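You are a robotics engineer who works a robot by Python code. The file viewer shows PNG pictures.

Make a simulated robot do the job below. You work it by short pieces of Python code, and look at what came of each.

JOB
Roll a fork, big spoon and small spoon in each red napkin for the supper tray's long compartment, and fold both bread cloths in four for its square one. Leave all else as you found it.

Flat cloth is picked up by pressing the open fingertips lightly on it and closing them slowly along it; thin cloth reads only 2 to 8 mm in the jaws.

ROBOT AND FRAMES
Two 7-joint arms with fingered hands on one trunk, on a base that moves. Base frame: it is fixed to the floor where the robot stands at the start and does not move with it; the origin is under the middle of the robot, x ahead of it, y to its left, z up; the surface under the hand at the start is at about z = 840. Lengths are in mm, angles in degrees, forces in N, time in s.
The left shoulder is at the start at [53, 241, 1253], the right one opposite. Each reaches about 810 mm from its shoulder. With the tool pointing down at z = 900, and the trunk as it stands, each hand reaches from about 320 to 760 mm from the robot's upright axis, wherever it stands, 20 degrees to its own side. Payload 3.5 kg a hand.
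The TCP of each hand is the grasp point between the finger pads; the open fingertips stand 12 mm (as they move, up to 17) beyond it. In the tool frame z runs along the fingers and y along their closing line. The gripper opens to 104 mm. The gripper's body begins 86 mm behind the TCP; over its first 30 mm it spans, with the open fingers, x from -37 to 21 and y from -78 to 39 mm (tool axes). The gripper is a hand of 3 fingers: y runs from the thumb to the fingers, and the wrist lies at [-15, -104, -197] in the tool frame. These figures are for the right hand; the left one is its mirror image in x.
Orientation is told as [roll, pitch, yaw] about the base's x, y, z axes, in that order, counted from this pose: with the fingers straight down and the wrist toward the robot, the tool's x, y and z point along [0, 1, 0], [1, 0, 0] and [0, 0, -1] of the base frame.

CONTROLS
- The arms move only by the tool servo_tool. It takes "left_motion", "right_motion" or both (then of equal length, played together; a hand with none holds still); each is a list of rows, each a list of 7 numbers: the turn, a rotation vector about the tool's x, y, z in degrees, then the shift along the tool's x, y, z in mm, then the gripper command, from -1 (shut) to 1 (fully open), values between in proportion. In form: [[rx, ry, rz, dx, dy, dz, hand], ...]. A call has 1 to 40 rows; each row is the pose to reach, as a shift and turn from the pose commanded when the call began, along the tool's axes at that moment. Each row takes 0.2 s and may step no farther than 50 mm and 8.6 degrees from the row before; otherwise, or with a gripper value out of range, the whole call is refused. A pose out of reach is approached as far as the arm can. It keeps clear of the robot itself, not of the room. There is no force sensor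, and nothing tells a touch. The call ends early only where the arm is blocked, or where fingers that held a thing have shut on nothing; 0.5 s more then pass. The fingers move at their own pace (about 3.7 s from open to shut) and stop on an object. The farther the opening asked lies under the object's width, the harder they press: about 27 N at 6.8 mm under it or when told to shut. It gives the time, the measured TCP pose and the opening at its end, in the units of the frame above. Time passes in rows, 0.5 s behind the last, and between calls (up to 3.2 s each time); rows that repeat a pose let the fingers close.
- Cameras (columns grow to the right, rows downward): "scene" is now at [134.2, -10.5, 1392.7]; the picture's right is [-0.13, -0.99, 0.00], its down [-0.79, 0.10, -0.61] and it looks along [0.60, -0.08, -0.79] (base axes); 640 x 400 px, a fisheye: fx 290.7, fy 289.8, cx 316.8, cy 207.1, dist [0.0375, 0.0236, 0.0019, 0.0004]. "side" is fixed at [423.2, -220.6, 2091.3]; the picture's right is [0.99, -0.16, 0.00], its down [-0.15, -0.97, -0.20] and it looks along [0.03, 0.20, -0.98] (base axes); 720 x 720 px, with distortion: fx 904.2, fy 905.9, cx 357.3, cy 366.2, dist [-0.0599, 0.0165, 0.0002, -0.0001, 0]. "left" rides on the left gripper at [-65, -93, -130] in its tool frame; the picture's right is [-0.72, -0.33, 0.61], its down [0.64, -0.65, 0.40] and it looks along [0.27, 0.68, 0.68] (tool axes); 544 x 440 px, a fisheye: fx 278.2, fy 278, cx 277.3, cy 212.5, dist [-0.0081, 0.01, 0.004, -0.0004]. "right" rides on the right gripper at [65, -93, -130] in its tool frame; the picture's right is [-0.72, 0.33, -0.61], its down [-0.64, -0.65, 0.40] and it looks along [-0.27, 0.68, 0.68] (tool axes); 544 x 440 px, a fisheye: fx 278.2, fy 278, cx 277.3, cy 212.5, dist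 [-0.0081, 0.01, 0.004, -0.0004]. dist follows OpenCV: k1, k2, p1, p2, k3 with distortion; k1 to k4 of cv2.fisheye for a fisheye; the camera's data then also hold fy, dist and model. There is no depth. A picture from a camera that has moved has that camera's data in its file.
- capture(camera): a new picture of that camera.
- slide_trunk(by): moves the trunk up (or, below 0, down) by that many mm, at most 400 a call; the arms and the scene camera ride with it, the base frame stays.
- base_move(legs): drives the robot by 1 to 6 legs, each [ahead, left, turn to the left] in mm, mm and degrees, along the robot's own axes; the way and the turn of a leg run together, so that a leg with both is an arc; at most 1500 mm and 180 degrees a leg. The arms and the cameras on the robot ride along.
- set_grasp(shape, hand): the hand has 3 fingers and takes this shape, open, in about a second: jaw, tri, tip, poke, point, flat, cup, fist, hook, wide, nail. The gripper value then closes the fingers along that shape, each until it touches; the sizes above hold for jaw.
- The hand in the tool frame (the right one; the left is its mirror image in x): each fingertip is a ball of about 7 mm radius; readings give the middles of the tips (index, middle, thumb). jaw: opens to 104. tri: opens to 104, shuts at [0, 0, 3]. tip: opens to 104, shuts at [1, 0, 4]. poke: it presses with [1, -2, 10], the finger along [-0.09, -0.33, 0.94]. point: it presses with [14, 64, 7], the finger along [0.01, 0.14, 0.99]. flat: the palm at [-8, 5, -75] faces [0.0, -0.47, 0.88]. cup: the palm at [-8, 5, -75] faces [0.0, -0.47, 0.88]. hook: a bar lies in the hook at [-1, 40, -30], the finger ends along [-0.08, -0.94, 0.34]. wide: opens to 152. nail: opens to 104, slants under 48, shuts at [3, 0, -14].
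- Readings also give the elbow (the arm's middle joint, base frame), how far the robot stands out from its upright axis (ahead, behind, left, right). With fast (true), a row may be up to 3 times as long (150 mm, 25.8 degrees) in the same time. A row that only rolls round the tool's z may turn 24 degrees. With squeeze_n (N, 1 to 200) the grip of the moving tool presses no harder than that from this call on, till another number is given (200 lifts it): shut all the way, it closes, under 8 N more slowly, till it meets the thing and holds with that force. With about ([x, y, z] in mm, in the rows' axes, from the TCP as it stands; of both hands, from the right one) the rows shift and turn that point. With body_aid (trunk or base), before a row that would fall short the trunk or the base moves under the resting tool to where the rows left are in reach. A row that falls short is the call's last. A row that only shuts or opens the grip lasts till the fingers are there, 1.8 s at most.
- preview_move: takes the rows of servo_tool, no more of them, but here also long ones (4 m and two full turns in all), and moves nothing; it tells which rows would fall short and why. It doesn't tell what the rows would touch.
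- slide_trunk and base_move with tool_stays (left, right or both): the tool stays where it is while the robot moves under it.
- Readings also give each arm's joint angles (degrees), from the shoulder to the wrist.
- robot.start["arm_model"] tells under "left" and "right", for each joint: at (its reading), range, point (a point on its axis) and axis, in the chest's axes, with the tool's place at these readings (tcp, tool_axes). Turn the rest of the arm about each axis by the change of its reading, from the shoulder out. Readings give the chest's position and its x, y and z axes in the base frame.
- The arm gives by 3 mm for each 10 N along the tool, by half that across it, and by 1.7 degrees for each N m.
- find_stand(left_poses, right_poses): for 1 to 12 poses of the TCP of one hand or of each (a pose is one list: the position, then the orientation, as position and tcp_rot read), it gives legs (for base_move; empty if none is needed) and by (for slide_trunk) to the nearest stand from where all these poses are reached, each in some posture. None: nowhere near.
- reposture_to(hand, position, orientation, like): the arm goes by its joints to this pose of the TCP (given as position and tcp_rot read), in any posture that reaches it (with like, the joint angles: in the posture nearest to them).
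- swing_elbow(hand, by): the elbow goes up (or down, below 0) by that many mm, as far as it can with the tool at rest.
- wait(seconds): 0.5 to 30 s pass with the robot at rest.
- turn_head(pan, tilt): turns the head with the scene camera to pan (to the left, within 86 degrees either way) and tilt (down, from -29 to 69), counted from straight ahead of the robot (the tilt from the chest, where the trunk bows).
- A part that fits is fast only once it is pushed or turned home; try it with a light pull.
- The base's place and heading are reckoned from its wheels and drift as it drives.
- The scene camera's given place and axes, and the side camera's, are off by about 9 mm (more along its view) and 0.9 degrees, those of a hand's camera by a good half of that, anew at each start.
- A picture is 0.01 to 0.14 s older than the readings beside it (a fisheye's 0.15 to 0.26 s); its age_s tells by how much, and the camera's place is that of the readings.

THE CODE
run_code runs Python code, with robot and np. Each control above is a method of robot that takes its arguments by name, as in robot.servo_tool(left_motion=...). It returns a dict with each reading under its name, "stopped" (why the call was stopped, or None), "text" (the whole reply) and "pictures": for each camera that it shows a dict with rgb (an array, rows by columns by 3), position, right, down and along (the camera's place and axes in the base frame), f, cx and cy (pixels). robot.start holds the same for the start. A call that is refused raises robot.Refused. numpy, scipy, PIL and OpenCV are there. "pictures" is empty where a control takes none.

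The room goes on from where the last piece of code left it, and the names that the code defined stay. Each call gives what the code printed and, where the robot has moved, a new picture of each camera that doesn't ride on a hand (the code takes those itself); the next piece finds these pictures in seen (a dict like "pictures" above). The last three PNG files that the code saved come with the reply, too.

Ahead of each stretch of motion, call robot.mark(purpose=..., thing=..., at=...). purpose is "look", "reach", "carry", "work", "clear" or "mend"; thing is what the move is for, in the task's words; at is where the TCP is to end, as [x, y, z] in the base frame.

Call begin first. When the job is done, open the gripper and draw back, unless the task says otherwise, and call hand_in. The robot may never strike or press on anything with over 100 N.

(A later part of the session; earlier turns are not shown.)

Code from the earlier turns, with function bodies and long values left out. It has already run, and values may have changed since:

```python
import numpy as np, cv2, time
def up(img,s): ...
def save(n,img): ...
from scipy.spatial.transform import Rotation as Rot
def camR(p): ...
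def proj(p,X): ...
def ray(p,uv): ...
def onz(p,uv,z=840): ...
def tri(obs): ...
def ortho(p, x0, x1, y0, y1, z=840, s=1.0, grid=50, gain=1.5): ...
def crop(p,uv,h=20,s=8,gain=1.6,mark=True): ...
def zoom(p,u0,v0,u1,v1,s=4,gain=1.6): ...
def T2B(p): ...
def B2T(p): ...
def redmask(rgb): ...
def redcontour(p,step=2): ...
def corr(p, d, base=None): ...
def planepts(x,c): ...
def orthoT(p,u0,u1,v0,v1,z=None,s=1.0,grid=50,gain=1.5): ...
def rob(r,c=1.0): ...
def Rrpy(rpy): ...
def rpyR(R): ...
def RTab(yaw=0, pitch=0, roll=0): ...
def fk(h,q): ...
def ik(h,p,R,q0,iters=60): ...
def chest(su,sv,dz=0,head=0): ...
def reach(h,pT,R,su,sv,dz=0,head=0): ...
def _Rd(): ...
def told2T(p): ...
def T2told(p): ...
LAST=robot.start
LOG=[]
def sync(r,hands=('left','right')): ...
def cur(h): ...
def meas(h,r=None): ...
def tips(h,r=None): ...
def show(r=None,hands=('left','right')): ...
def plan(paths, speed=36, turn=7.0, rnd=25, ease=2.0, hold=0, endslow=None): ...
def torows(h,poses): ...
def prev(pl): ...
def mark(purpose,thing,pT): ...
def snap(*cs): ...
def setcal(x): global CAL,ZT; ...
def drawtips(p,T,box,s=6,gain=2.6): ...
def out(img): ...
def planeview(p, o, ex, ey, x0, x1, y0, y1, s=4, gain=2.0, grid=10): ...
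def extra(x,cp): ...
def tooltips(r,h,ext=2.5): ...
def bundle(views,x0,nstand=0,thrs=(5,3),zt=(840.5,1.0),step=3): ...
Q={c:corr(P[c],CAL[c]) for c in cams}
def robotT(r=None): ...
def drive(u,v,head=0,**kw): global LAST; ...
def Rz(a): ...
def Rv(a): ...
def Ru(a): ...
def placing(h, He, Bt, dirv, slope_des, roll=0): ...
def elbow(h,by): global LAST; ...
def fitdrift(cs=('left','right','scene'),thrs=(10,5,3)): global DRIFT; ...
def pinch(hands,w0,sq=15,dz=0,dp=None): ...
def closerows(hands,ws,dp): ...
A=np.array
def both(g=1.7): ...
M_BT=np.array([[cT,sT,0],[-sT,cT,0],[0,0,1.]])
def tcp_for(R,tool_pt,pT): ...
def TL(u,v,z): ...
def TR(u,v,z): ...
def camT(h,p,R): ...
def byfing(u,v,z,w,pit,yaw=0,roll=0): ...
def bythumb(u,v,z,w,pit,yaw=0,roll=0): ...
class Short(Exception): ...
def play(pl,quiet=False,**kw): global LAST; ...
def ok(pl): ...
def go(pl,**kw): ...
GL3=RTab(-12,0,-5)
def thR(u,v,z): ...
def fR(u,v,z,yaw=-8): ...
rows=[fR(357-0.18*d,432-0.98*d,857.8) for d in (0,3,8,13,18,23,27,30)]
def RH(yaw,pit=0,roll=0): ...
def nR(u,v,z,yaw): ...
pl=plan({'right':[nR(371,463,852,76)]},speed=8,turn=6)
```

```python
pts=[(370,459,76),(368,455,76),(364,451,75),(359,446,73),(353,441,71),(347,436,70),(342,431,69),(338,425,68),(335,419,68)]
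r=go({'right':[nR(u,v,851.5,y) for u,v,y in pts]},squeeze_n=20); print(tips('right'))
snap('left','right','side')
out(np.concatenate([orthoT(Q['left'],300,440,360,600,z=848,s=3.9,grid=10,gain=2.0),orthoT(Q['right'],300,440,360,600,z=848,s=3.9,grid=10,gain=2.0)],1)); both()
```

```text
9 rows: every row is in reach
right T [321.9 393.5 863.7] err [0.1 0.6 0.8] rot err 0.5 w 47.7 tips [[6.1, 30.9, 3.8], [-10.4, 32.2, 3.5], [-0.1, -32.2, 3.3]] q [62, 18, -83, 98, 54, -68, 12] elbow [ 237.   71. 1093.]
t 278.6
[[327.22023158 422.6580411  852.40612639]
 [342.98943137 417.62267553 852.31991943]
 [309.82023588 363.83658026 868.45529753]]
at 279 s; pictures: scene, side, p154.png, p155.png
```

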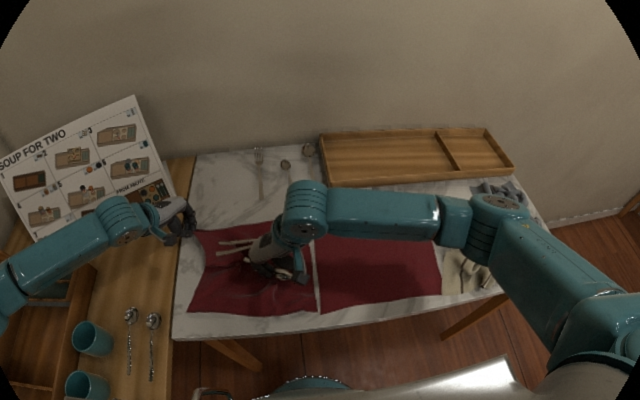

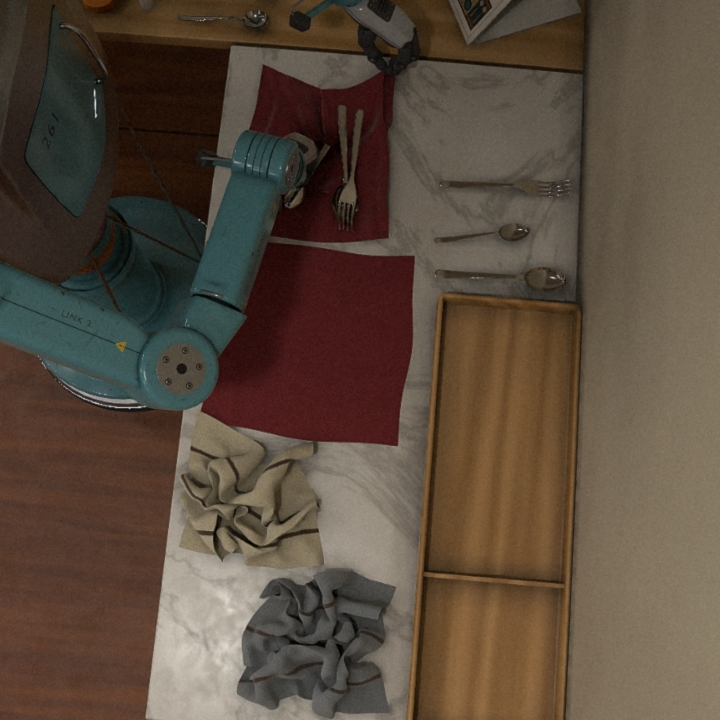

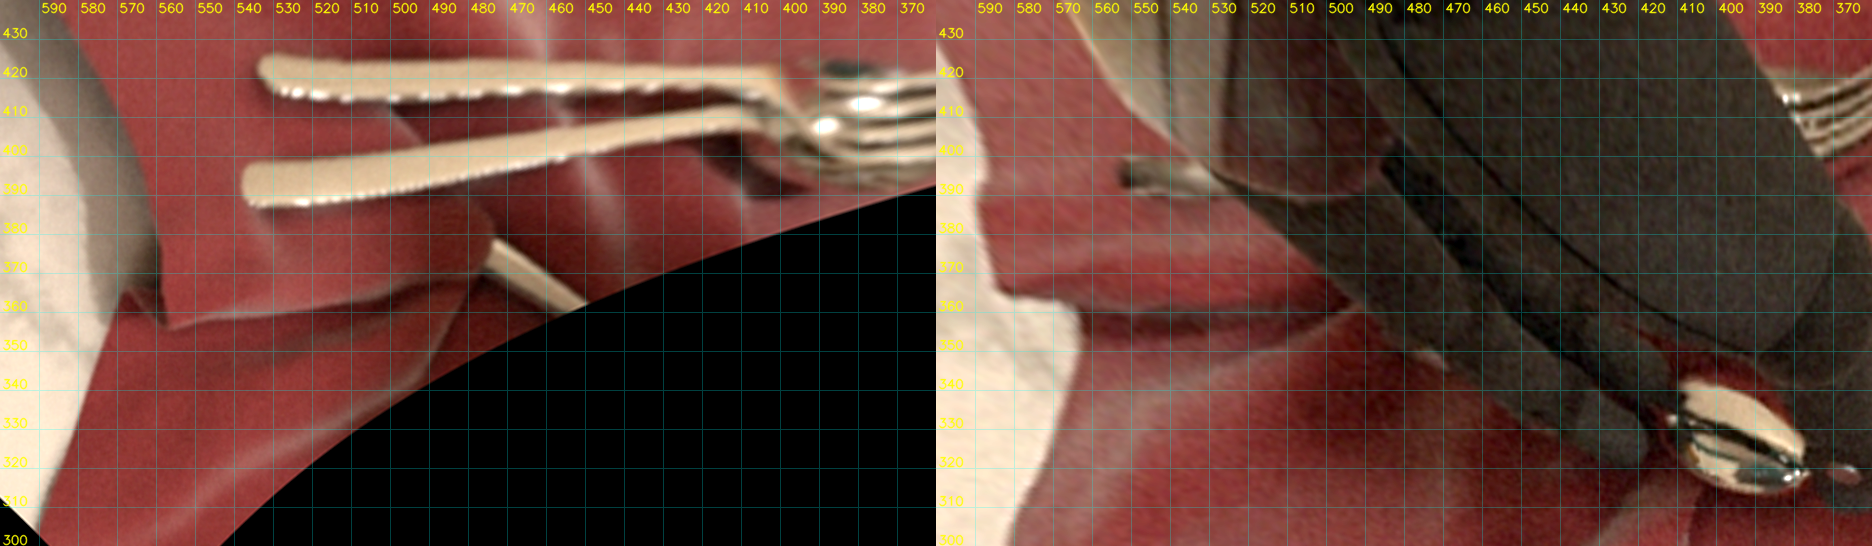

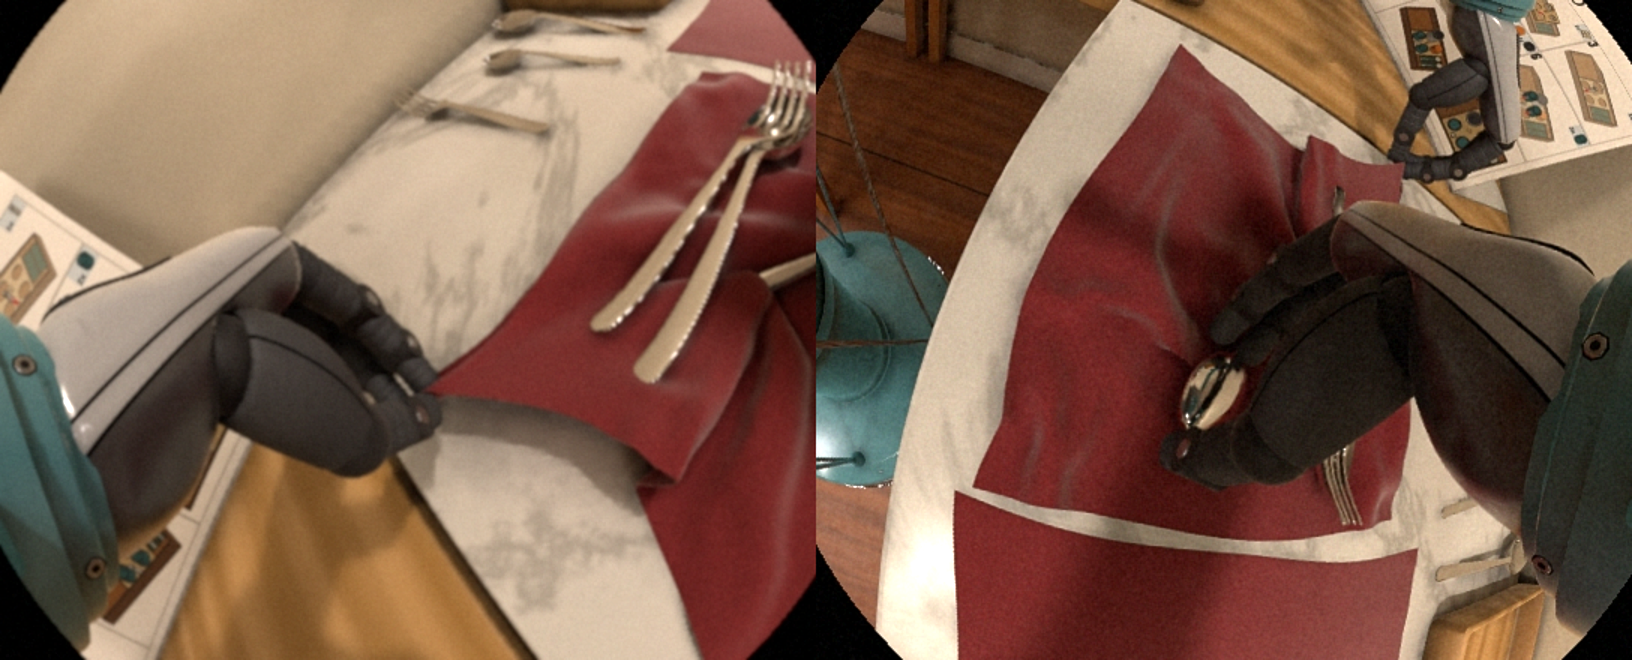

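```python
show(LAST,('left','right'))
print(LAST['left_tcp_rot'],[ (l['t'],l['left_position'],l['left_tcp_rot'],l['left_width']) for l in LOG[-4:]])
snap('side','left','scene')
out(orthoT(Q['side'],220,490,310,640,z=848,s=4,grid=20,gain=2.))
out(zoom(Q['left'],230,120,544,380,s=4.5,gain=2.2))
```

```text
left T [447.8 606.3 868.2] err [-0.2 -0.7  0.2] rot err 0.4 w 12.4 tips [[-6.1, 8.1, 2.0], [11.3, 9.6, 2.3], [-0.9, -5.0, 0.8]] q [56, 54, -76, 102, 38, -46, 51] elbow [ 149.  845. 1131.]
right T [321.9 393.5 863.7] err [0.1 0.6 0.8] rot err 0.5 w 47.7 tips [[6.1, 30.9, 3.8], [-10.4, 32.2, 3.5], [-0.1, -32.2, 3.3]] q [62, 18, -83, 98, 54, -68, 12] elbow [ 237.   71. 1093.]
t 278.6
[-4.9, -1.4, -26.5] [(271.3, [588.5, 477.8, 868.3], [-4.9, -1.4, -26.5], 12.4), (275.1, [588.5, 477.8, 868.4], [-4.9, -1.4, -26.5], 12.4), (276.3, [588.5, 477.8, 868.3], [-4.9, -1.4, -26.5], 12.4), (278.6, [588.3, 477.7, 868.2], [-4.9, -1.4, -26.5], 12.4)]
at 279 s; pictures: p156.png, p157.png
```

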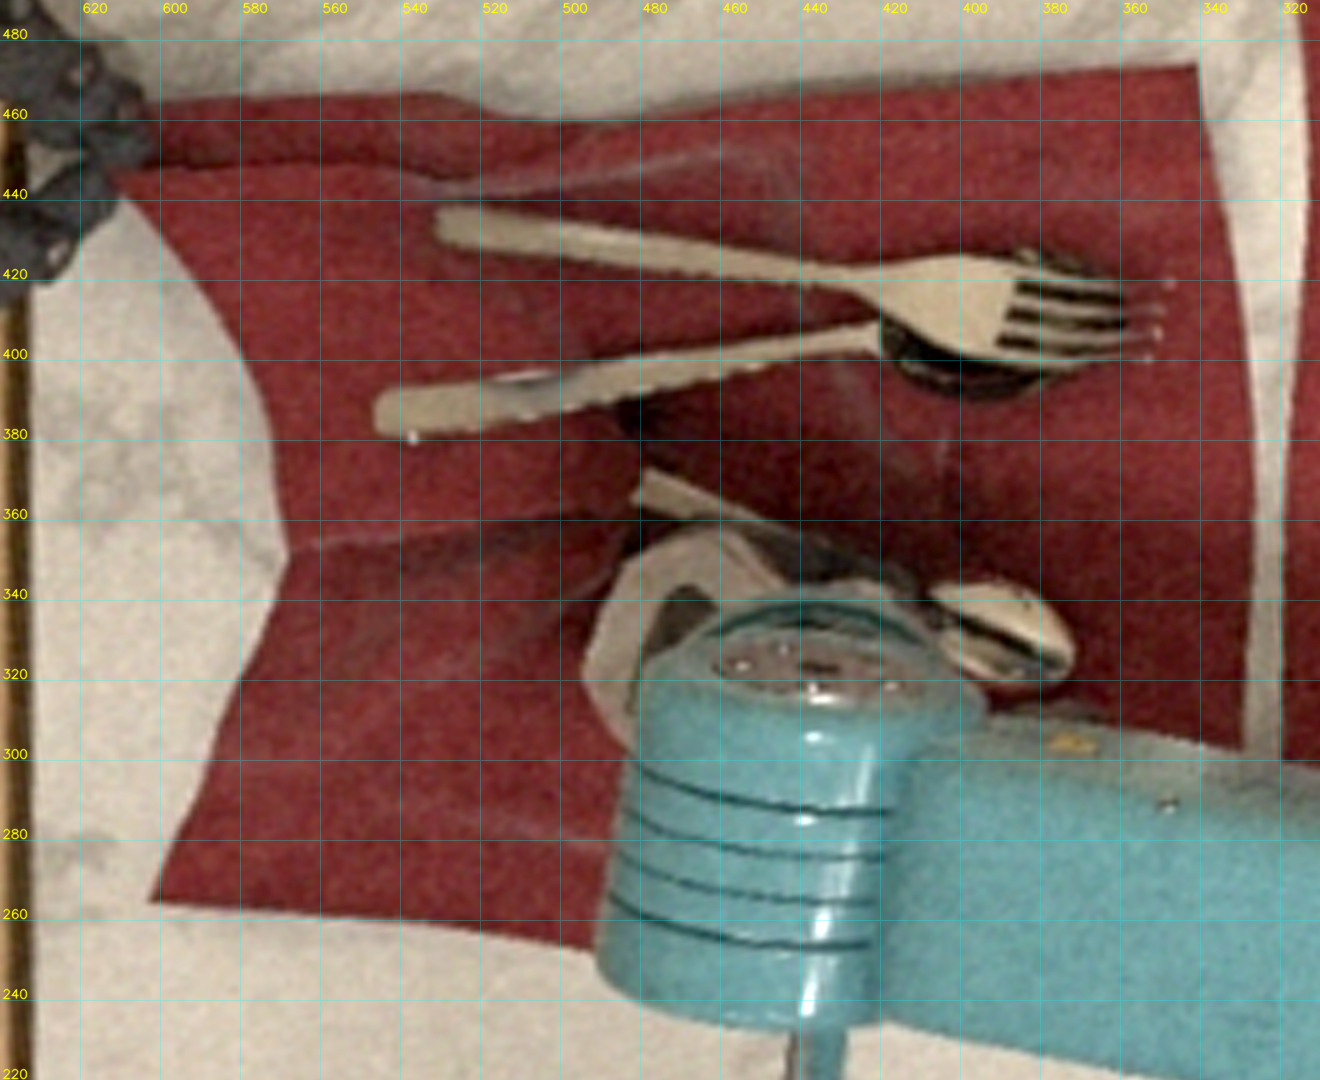

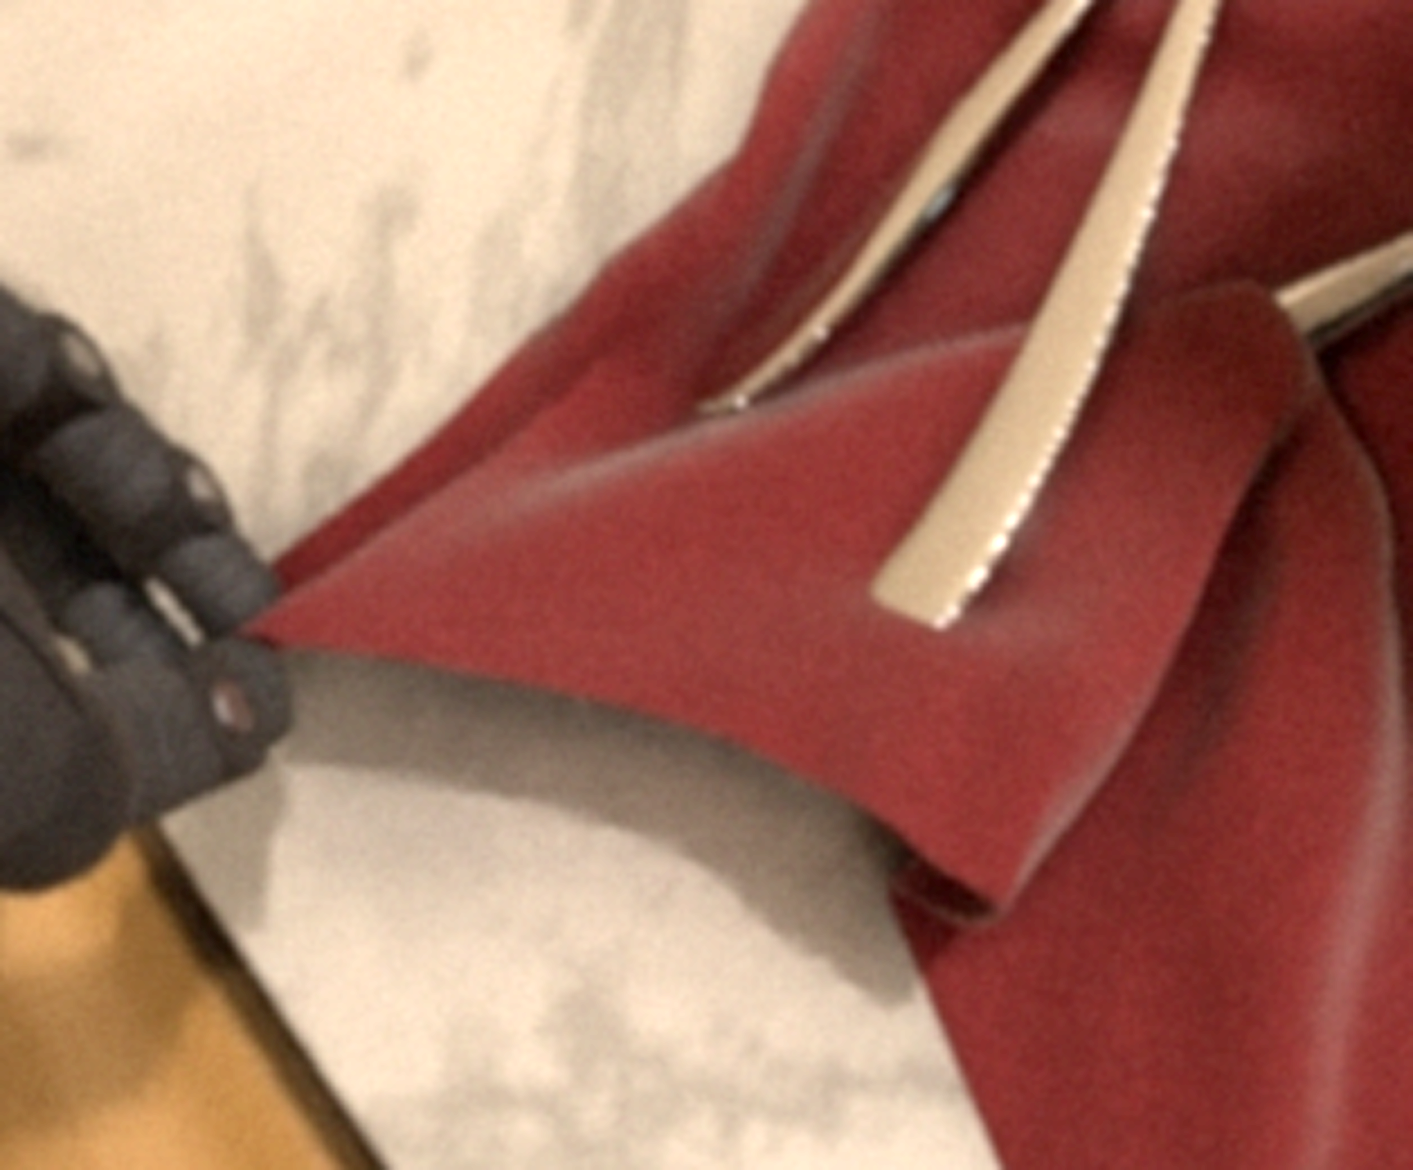

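```python
rows=[(A([448+0.5*d,607+0.86*d,868-0.15*d]),GL3,0) for d in (4,9,14,19,24,28,30)]
r=go({'left':rows},squeeze_n=27); show(r,('right',)); print(r['left_tcp_rot'])
snap('left','right','side')
out(orthoT(Q['side'],220,490,310,660,z=848,s=4,grid=20,gain=2.)); both()
```

```text
7 rows: every row is in reach
left T [462.8 631.  863.8] err [-0.2 -1.8  0.3] rot err 0.4 w 1.6 tips [[-6.6, 8.0, 3.8], [12.7, 4.4, 0.2], [1.9, 3.1, -1.7]] q [57, 54, -76, 97, 43, -42, 45] elbow [ 149.  848. 1136.]
t 281.2
right T [322.  393.6 863.8] err [0.3 0.7 0.9] rot err 0.3 w 48.7 tips [[6.1, 30.9, 3.8], [-10.8, 33.1, 4.3], [-0.1, -32.2, 3.3]] q [62, 18, -83, 99, 54, -68, 11] elbow [ 236.   70. 1093.]
t 281.2
[-5.0, -1.4, -26.6]
at 281 s; pictures: scene, side, p158.png, p159.png
```

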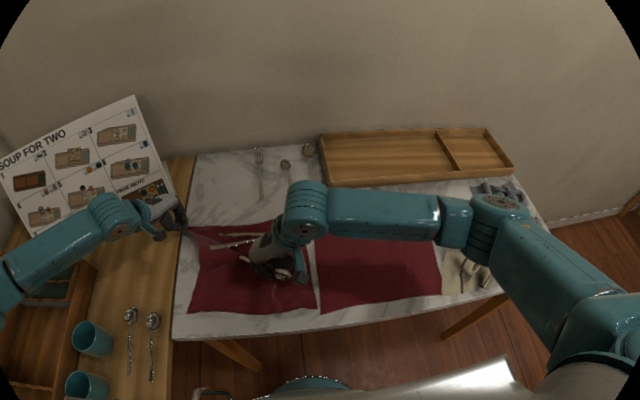

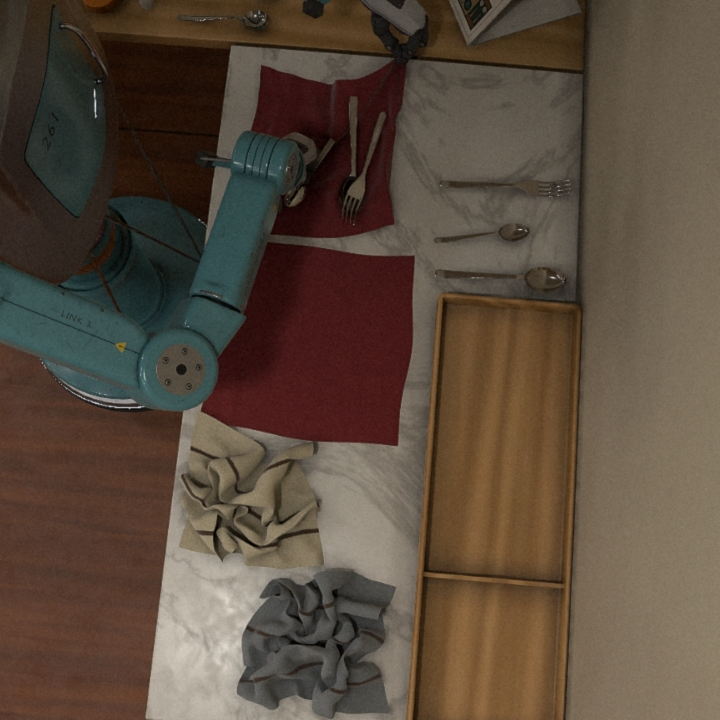

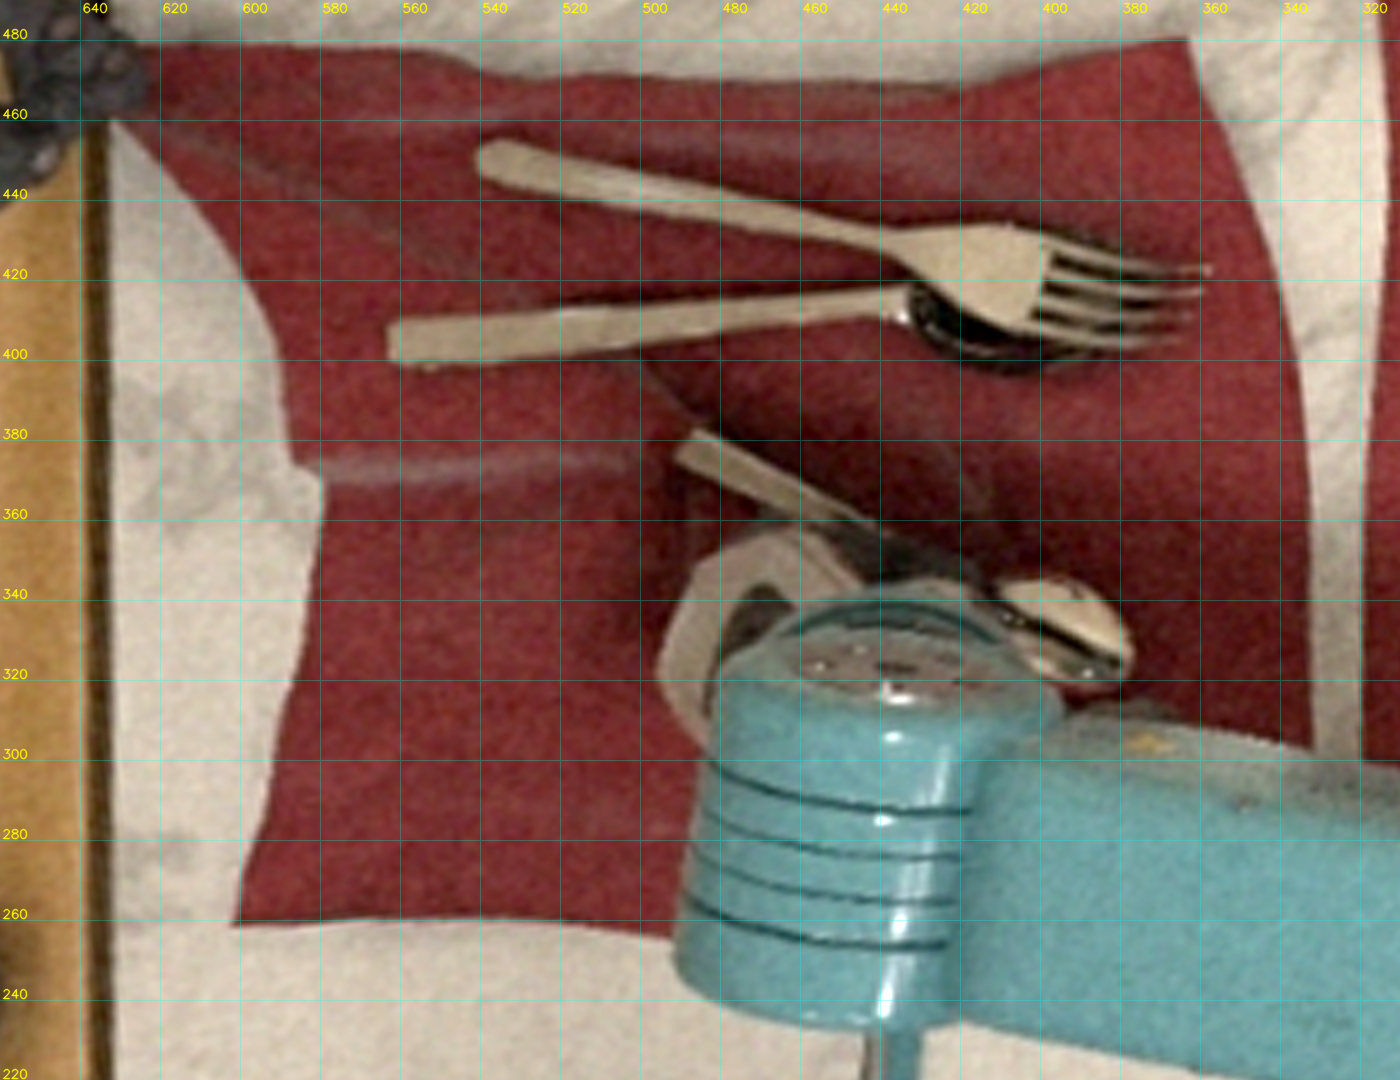

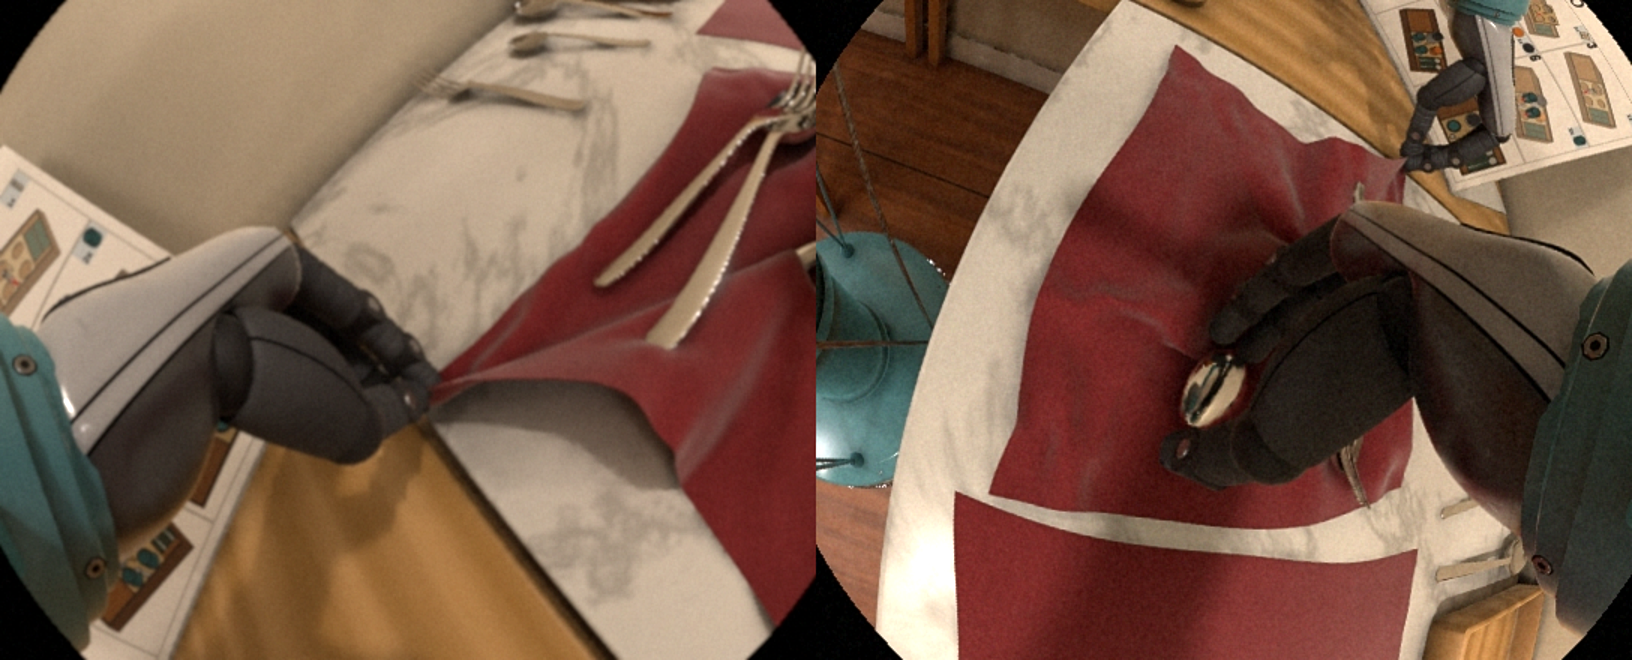

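```python
rows=[(A([448+0.5*d,607+0.86*d,863.5]),GL3,0) for d in (33,36,39,42,45,48)]
r=go({'left':rows},squeeze_n=27); show(r,('right',)); print(r['left_tcp_rot'])
snap('left','right','side')
out(orthoT(Q['side'],220,490,310,660,z=848,s=4,grid=20,gain=2.)); both()
```

```text
6 rows: every row is in reach
left T [470.7 644.9 863.3] err [-1.3 -3.4 -0.2] rot err 0.4 w 0.0 tips [[-7.4, 6.8, 4.6], [12.0, 2.9, 2.2], [0.6, 4.0, -0.8]] q [58, 55, -76, 94, 48, -40, 41] elbow [ 149.  849. 1139.]
t 283.6
right T [322.7 394.8 864.4] err [0.9 1.9 1.5] rot err 0.3 w 47.7 tips [[6.1, 30.9, 3.8], [-10.8, 33.1, 4.3], [-0.1, -32.2, 3.3]] q [62, 18, -83, 99, 54, -68, 11] elbow [ 236.   71. 1093.]
t 283.6
[-5.2, -1.3, -26.8]
at 284 s; pictures: scene, side, p160.png, p161.png
```

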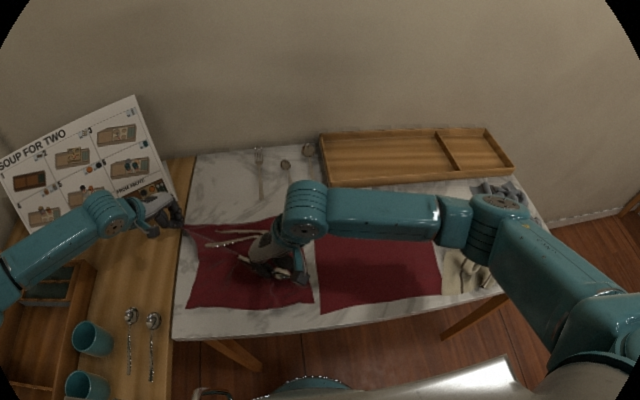

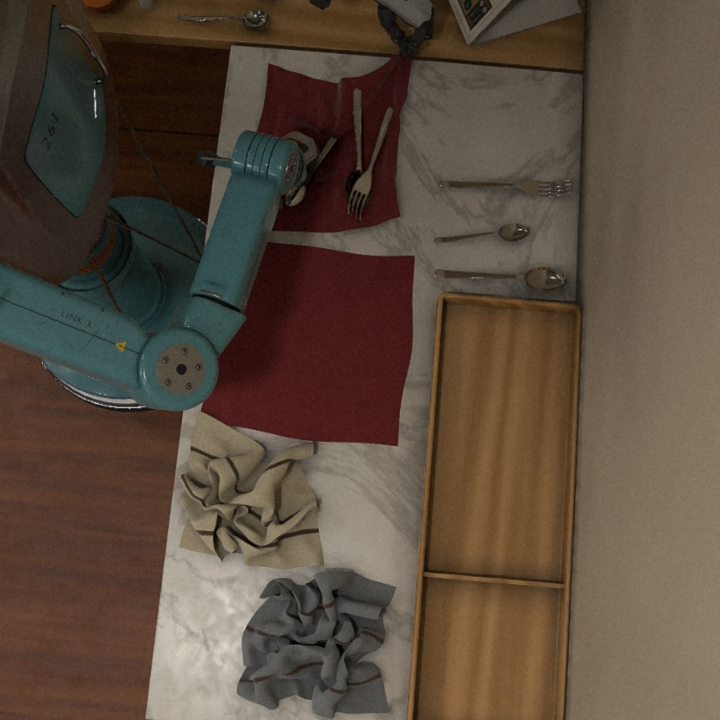

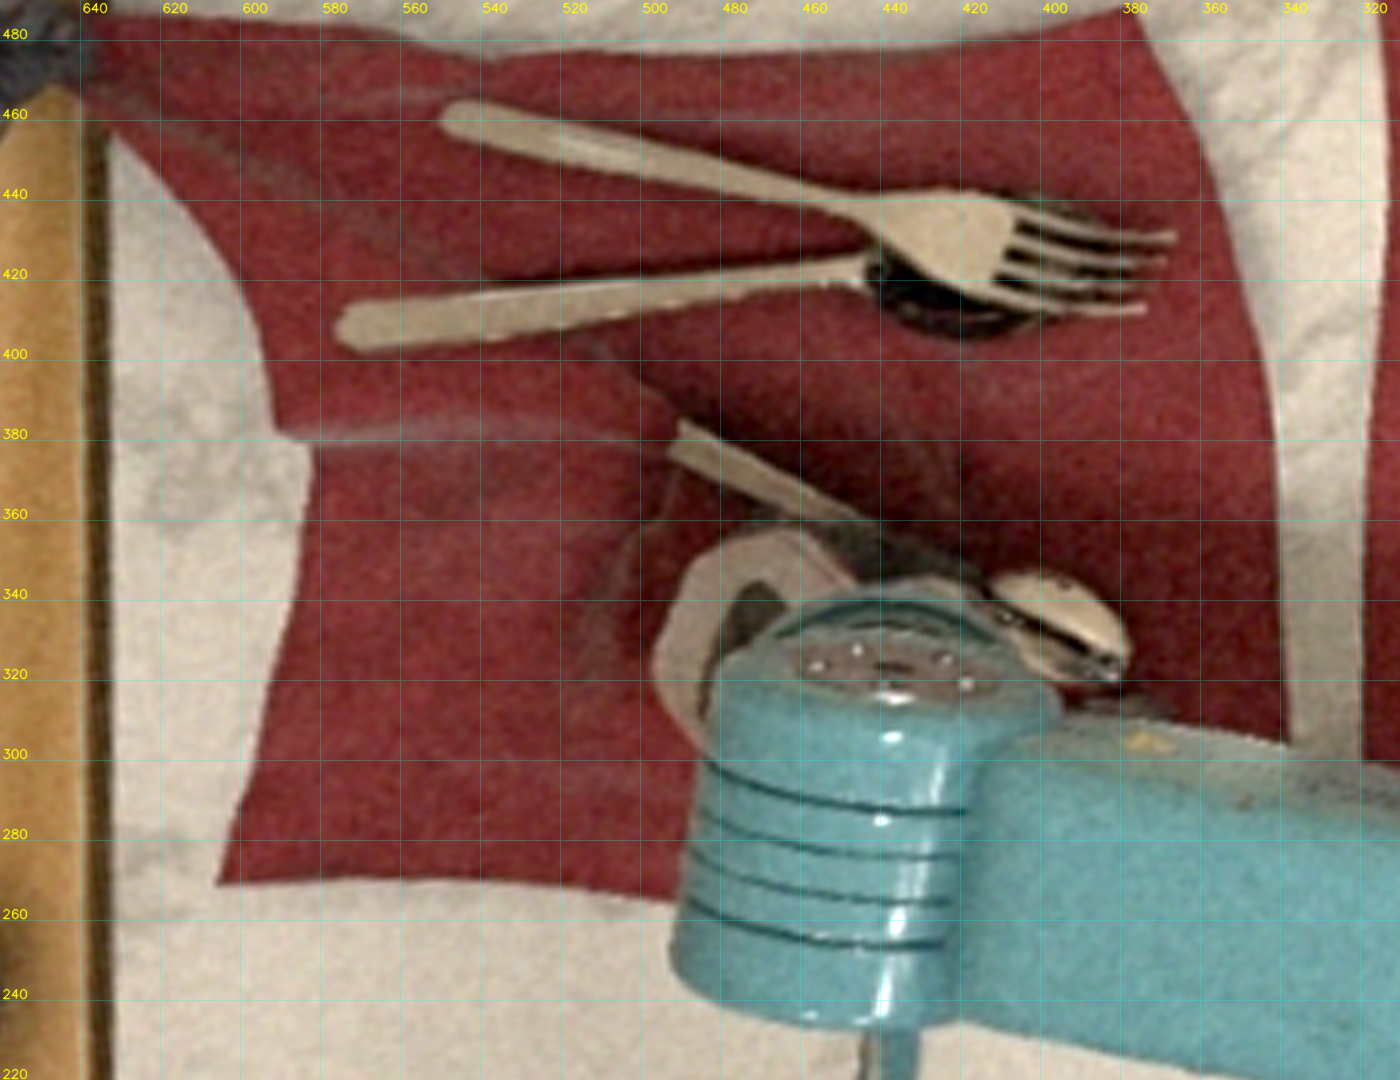

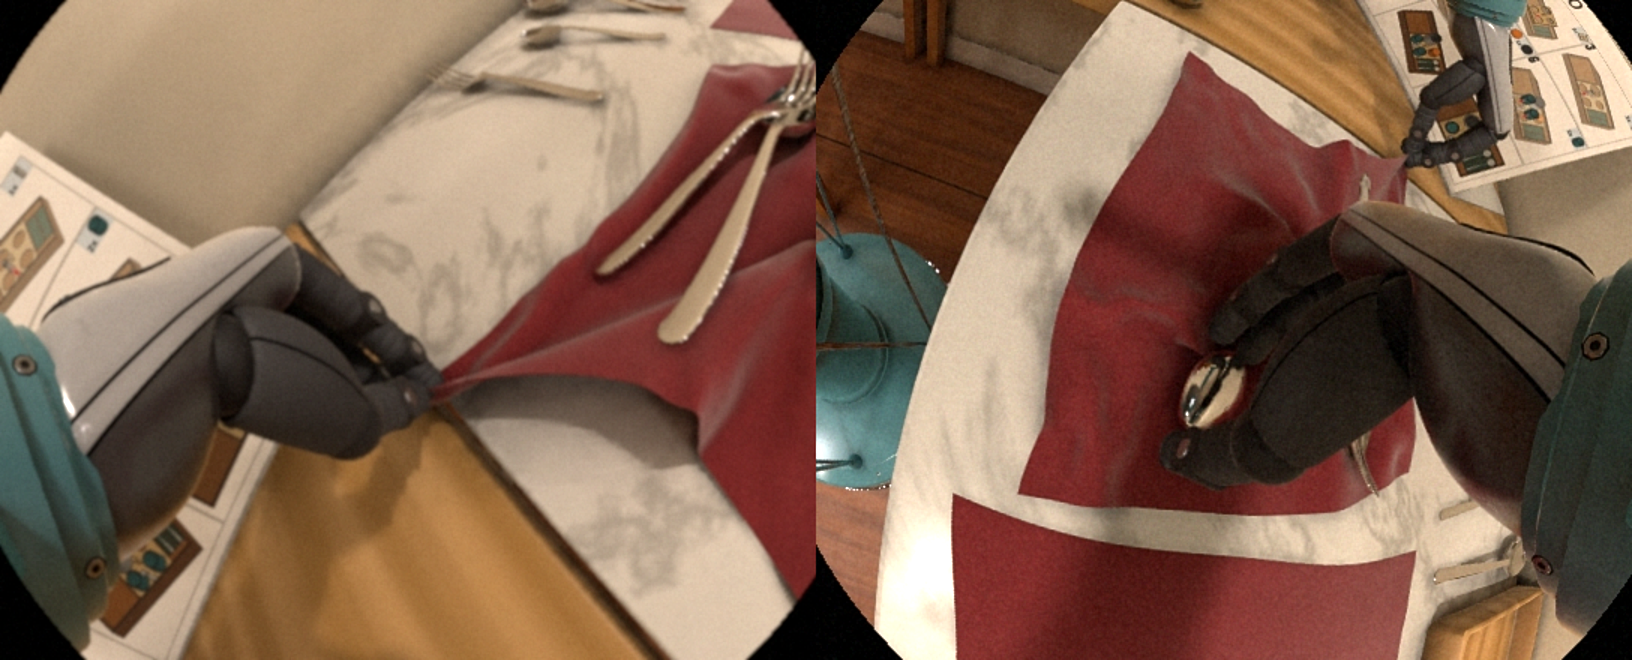

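```python
rows=[nR(335-0.46*d,419-0.89*d,851.2,66) for d in (2,5,8,11,14)]
r=go({'right':rows},squeeze_n=27); show(r,('left',)); print(r['left_tcp_rot'])
snap('left','right','side')
out(orthoT(Q['side'],220,490,310,660,z=848,s=4,grid=20,gain=2.)); both()
```

```text
5 rows: every row is in reach
right T [314.4 380.2 862.6] err [-0.  -0.8  0. ] rot err 0.4 w 44.6 tips [[6.1, 30.9, 3.8], [-10.5, 24.0, 2.8], [-0.1, -32.2, 3.3]] q [61, 21, -83, 102, 52, -69, 14] elbow [ 230.   57. 1091.]
t 287.3
left T [472.3 648.2 864.1] err [ 0.3 -0.1  0.6] rot err 0.4 w 0.0 tips [[-8.5, 7.2, 3.7], [10.2, 2.7, 2.2], [0.0, 4.7, -1.0]] q [58, 55, -76, 94, 48, -40, 40] elbow [ 149.  850. 1140.]
t 287.3
[-5.0, -1.4, -26.6]
at 287 s; pictures: scene, side, p162.png, p163.png
```

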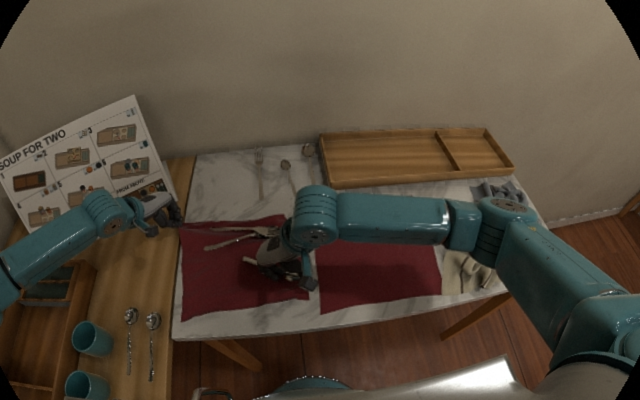

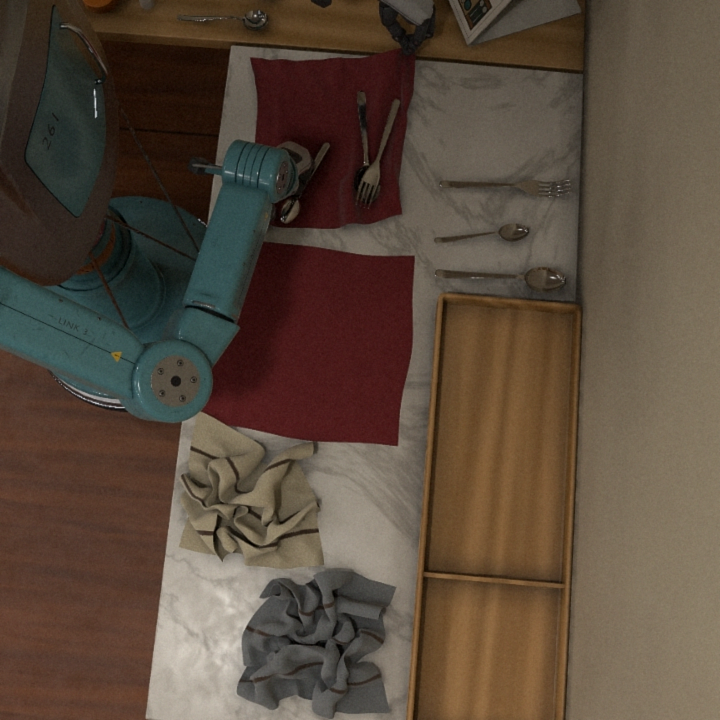

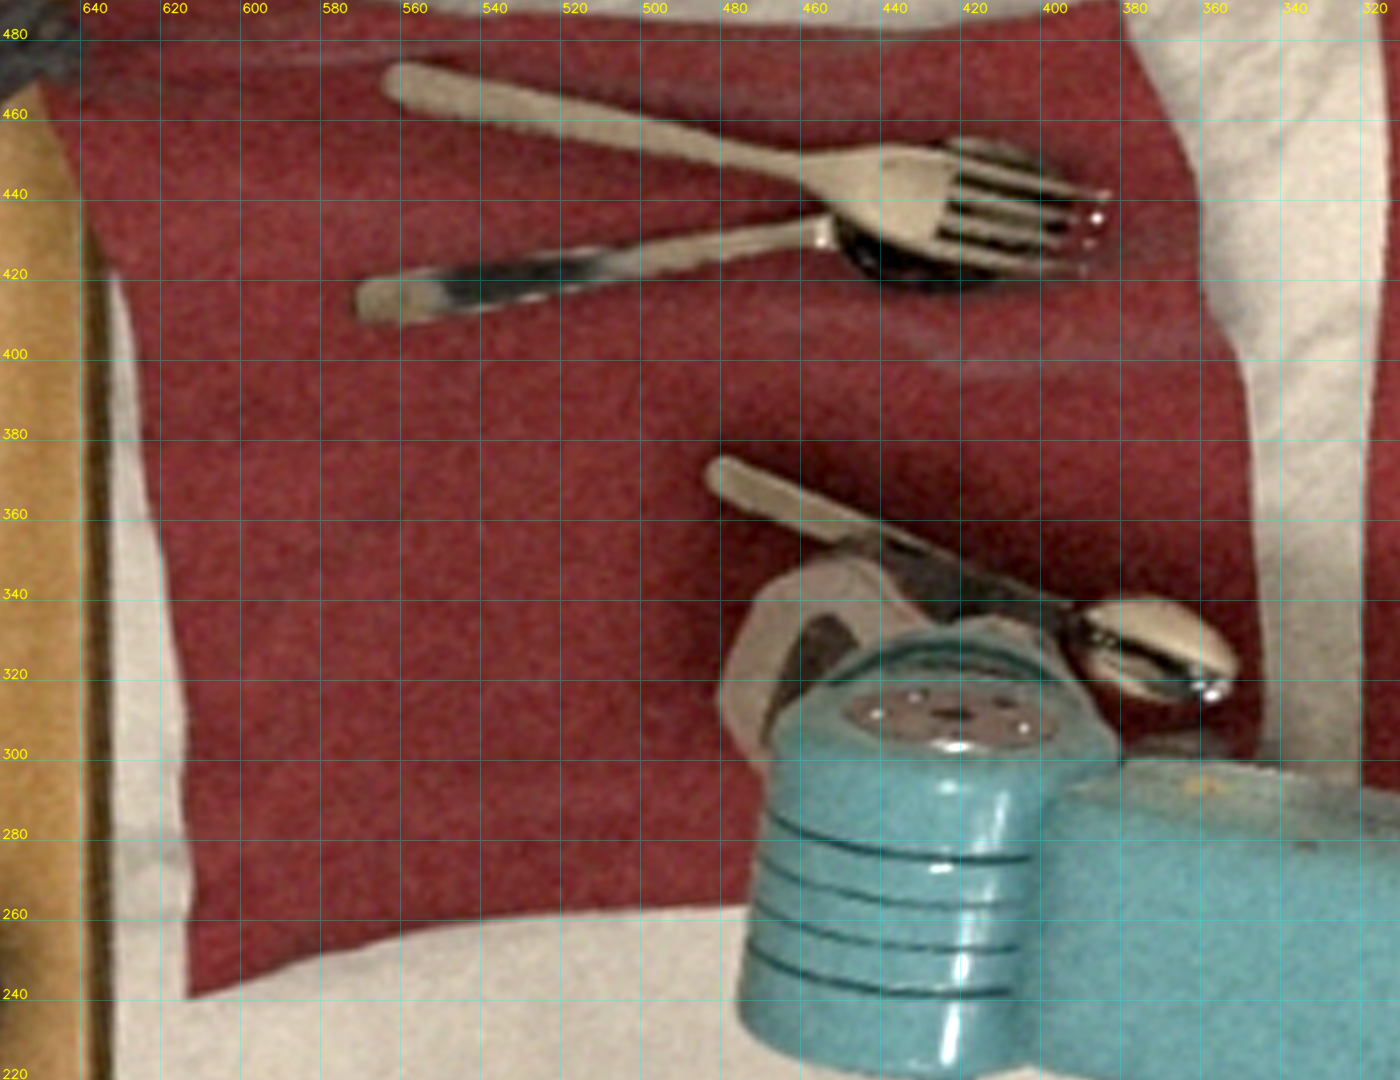

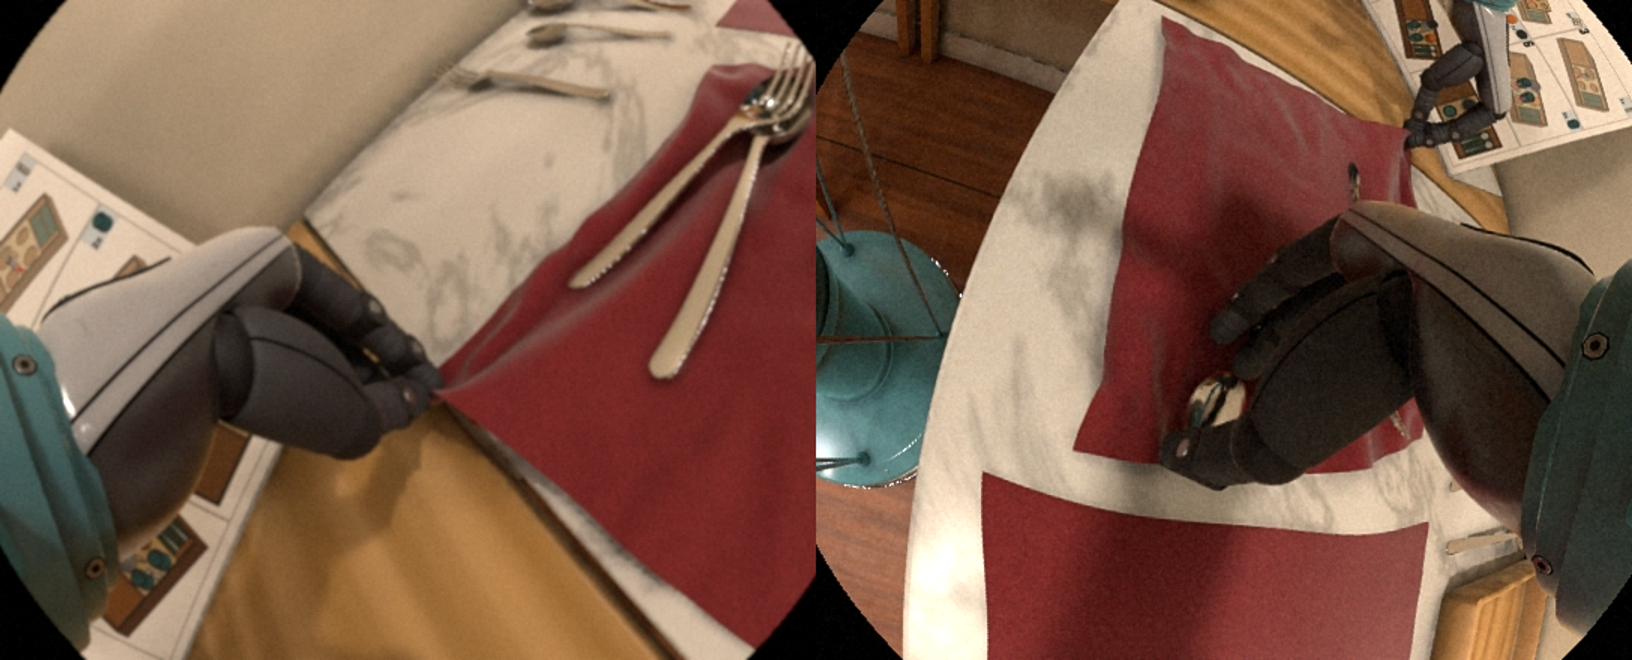

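```python
mark('mend','small spoon',(358,445,895))
pl=plan({'right':[(A([318,386,890.]),RH(62,12),44),(A([335,412,900.]),RH(25,6),32),(A([355,440,893.]),RH(-18,0),22)],
         'left':[(A([474,644,866.]),GL3,0),(A([480,638,868.]),GL3,0),(A([486,632,868.]),GL3,0)]},speed=20,turn=8)
r=go(pl,squeeze_n=27)
snap('left','right','side','scene')
out(np.concatenate([orthoT(Q['side'],230,530,320,660,z=846,s=2.8,grid=20,gain=2.),orthoT(Q['right'],230,530,320,660,z=846,s=2.8,grid=20,gain=2.)],1)); both()
```

```text
14 rows: every row is in reach
right T [355.3 439.4 892.6] err [ 0.3 -0.6 -0.4] rot err 0.5 w 23.2 tips [[6.6, 18.1, 3.8], [-11.1, 19.0, 4.2], [-0.5, -19.2, 2.5]] q [54, -3, -81, 91, 12, -108, 96] elbow [ 217.  183. 1060.]
left T [486.  631.1 868.8] err [-0.  -0.9  0.8] rot err 0.4 w 0.0 tips [[-6.9, 7.6, 5.5], [11.0, 4.0, 3.3], [1.2, 2.7, -1.4]] q [60, 51, -76, 91, 48, -42, 40] elbow [ 163.  837. 1136.]
t 290.9
at 291 s; pictures: scene, side, p164.png, p165.png
```

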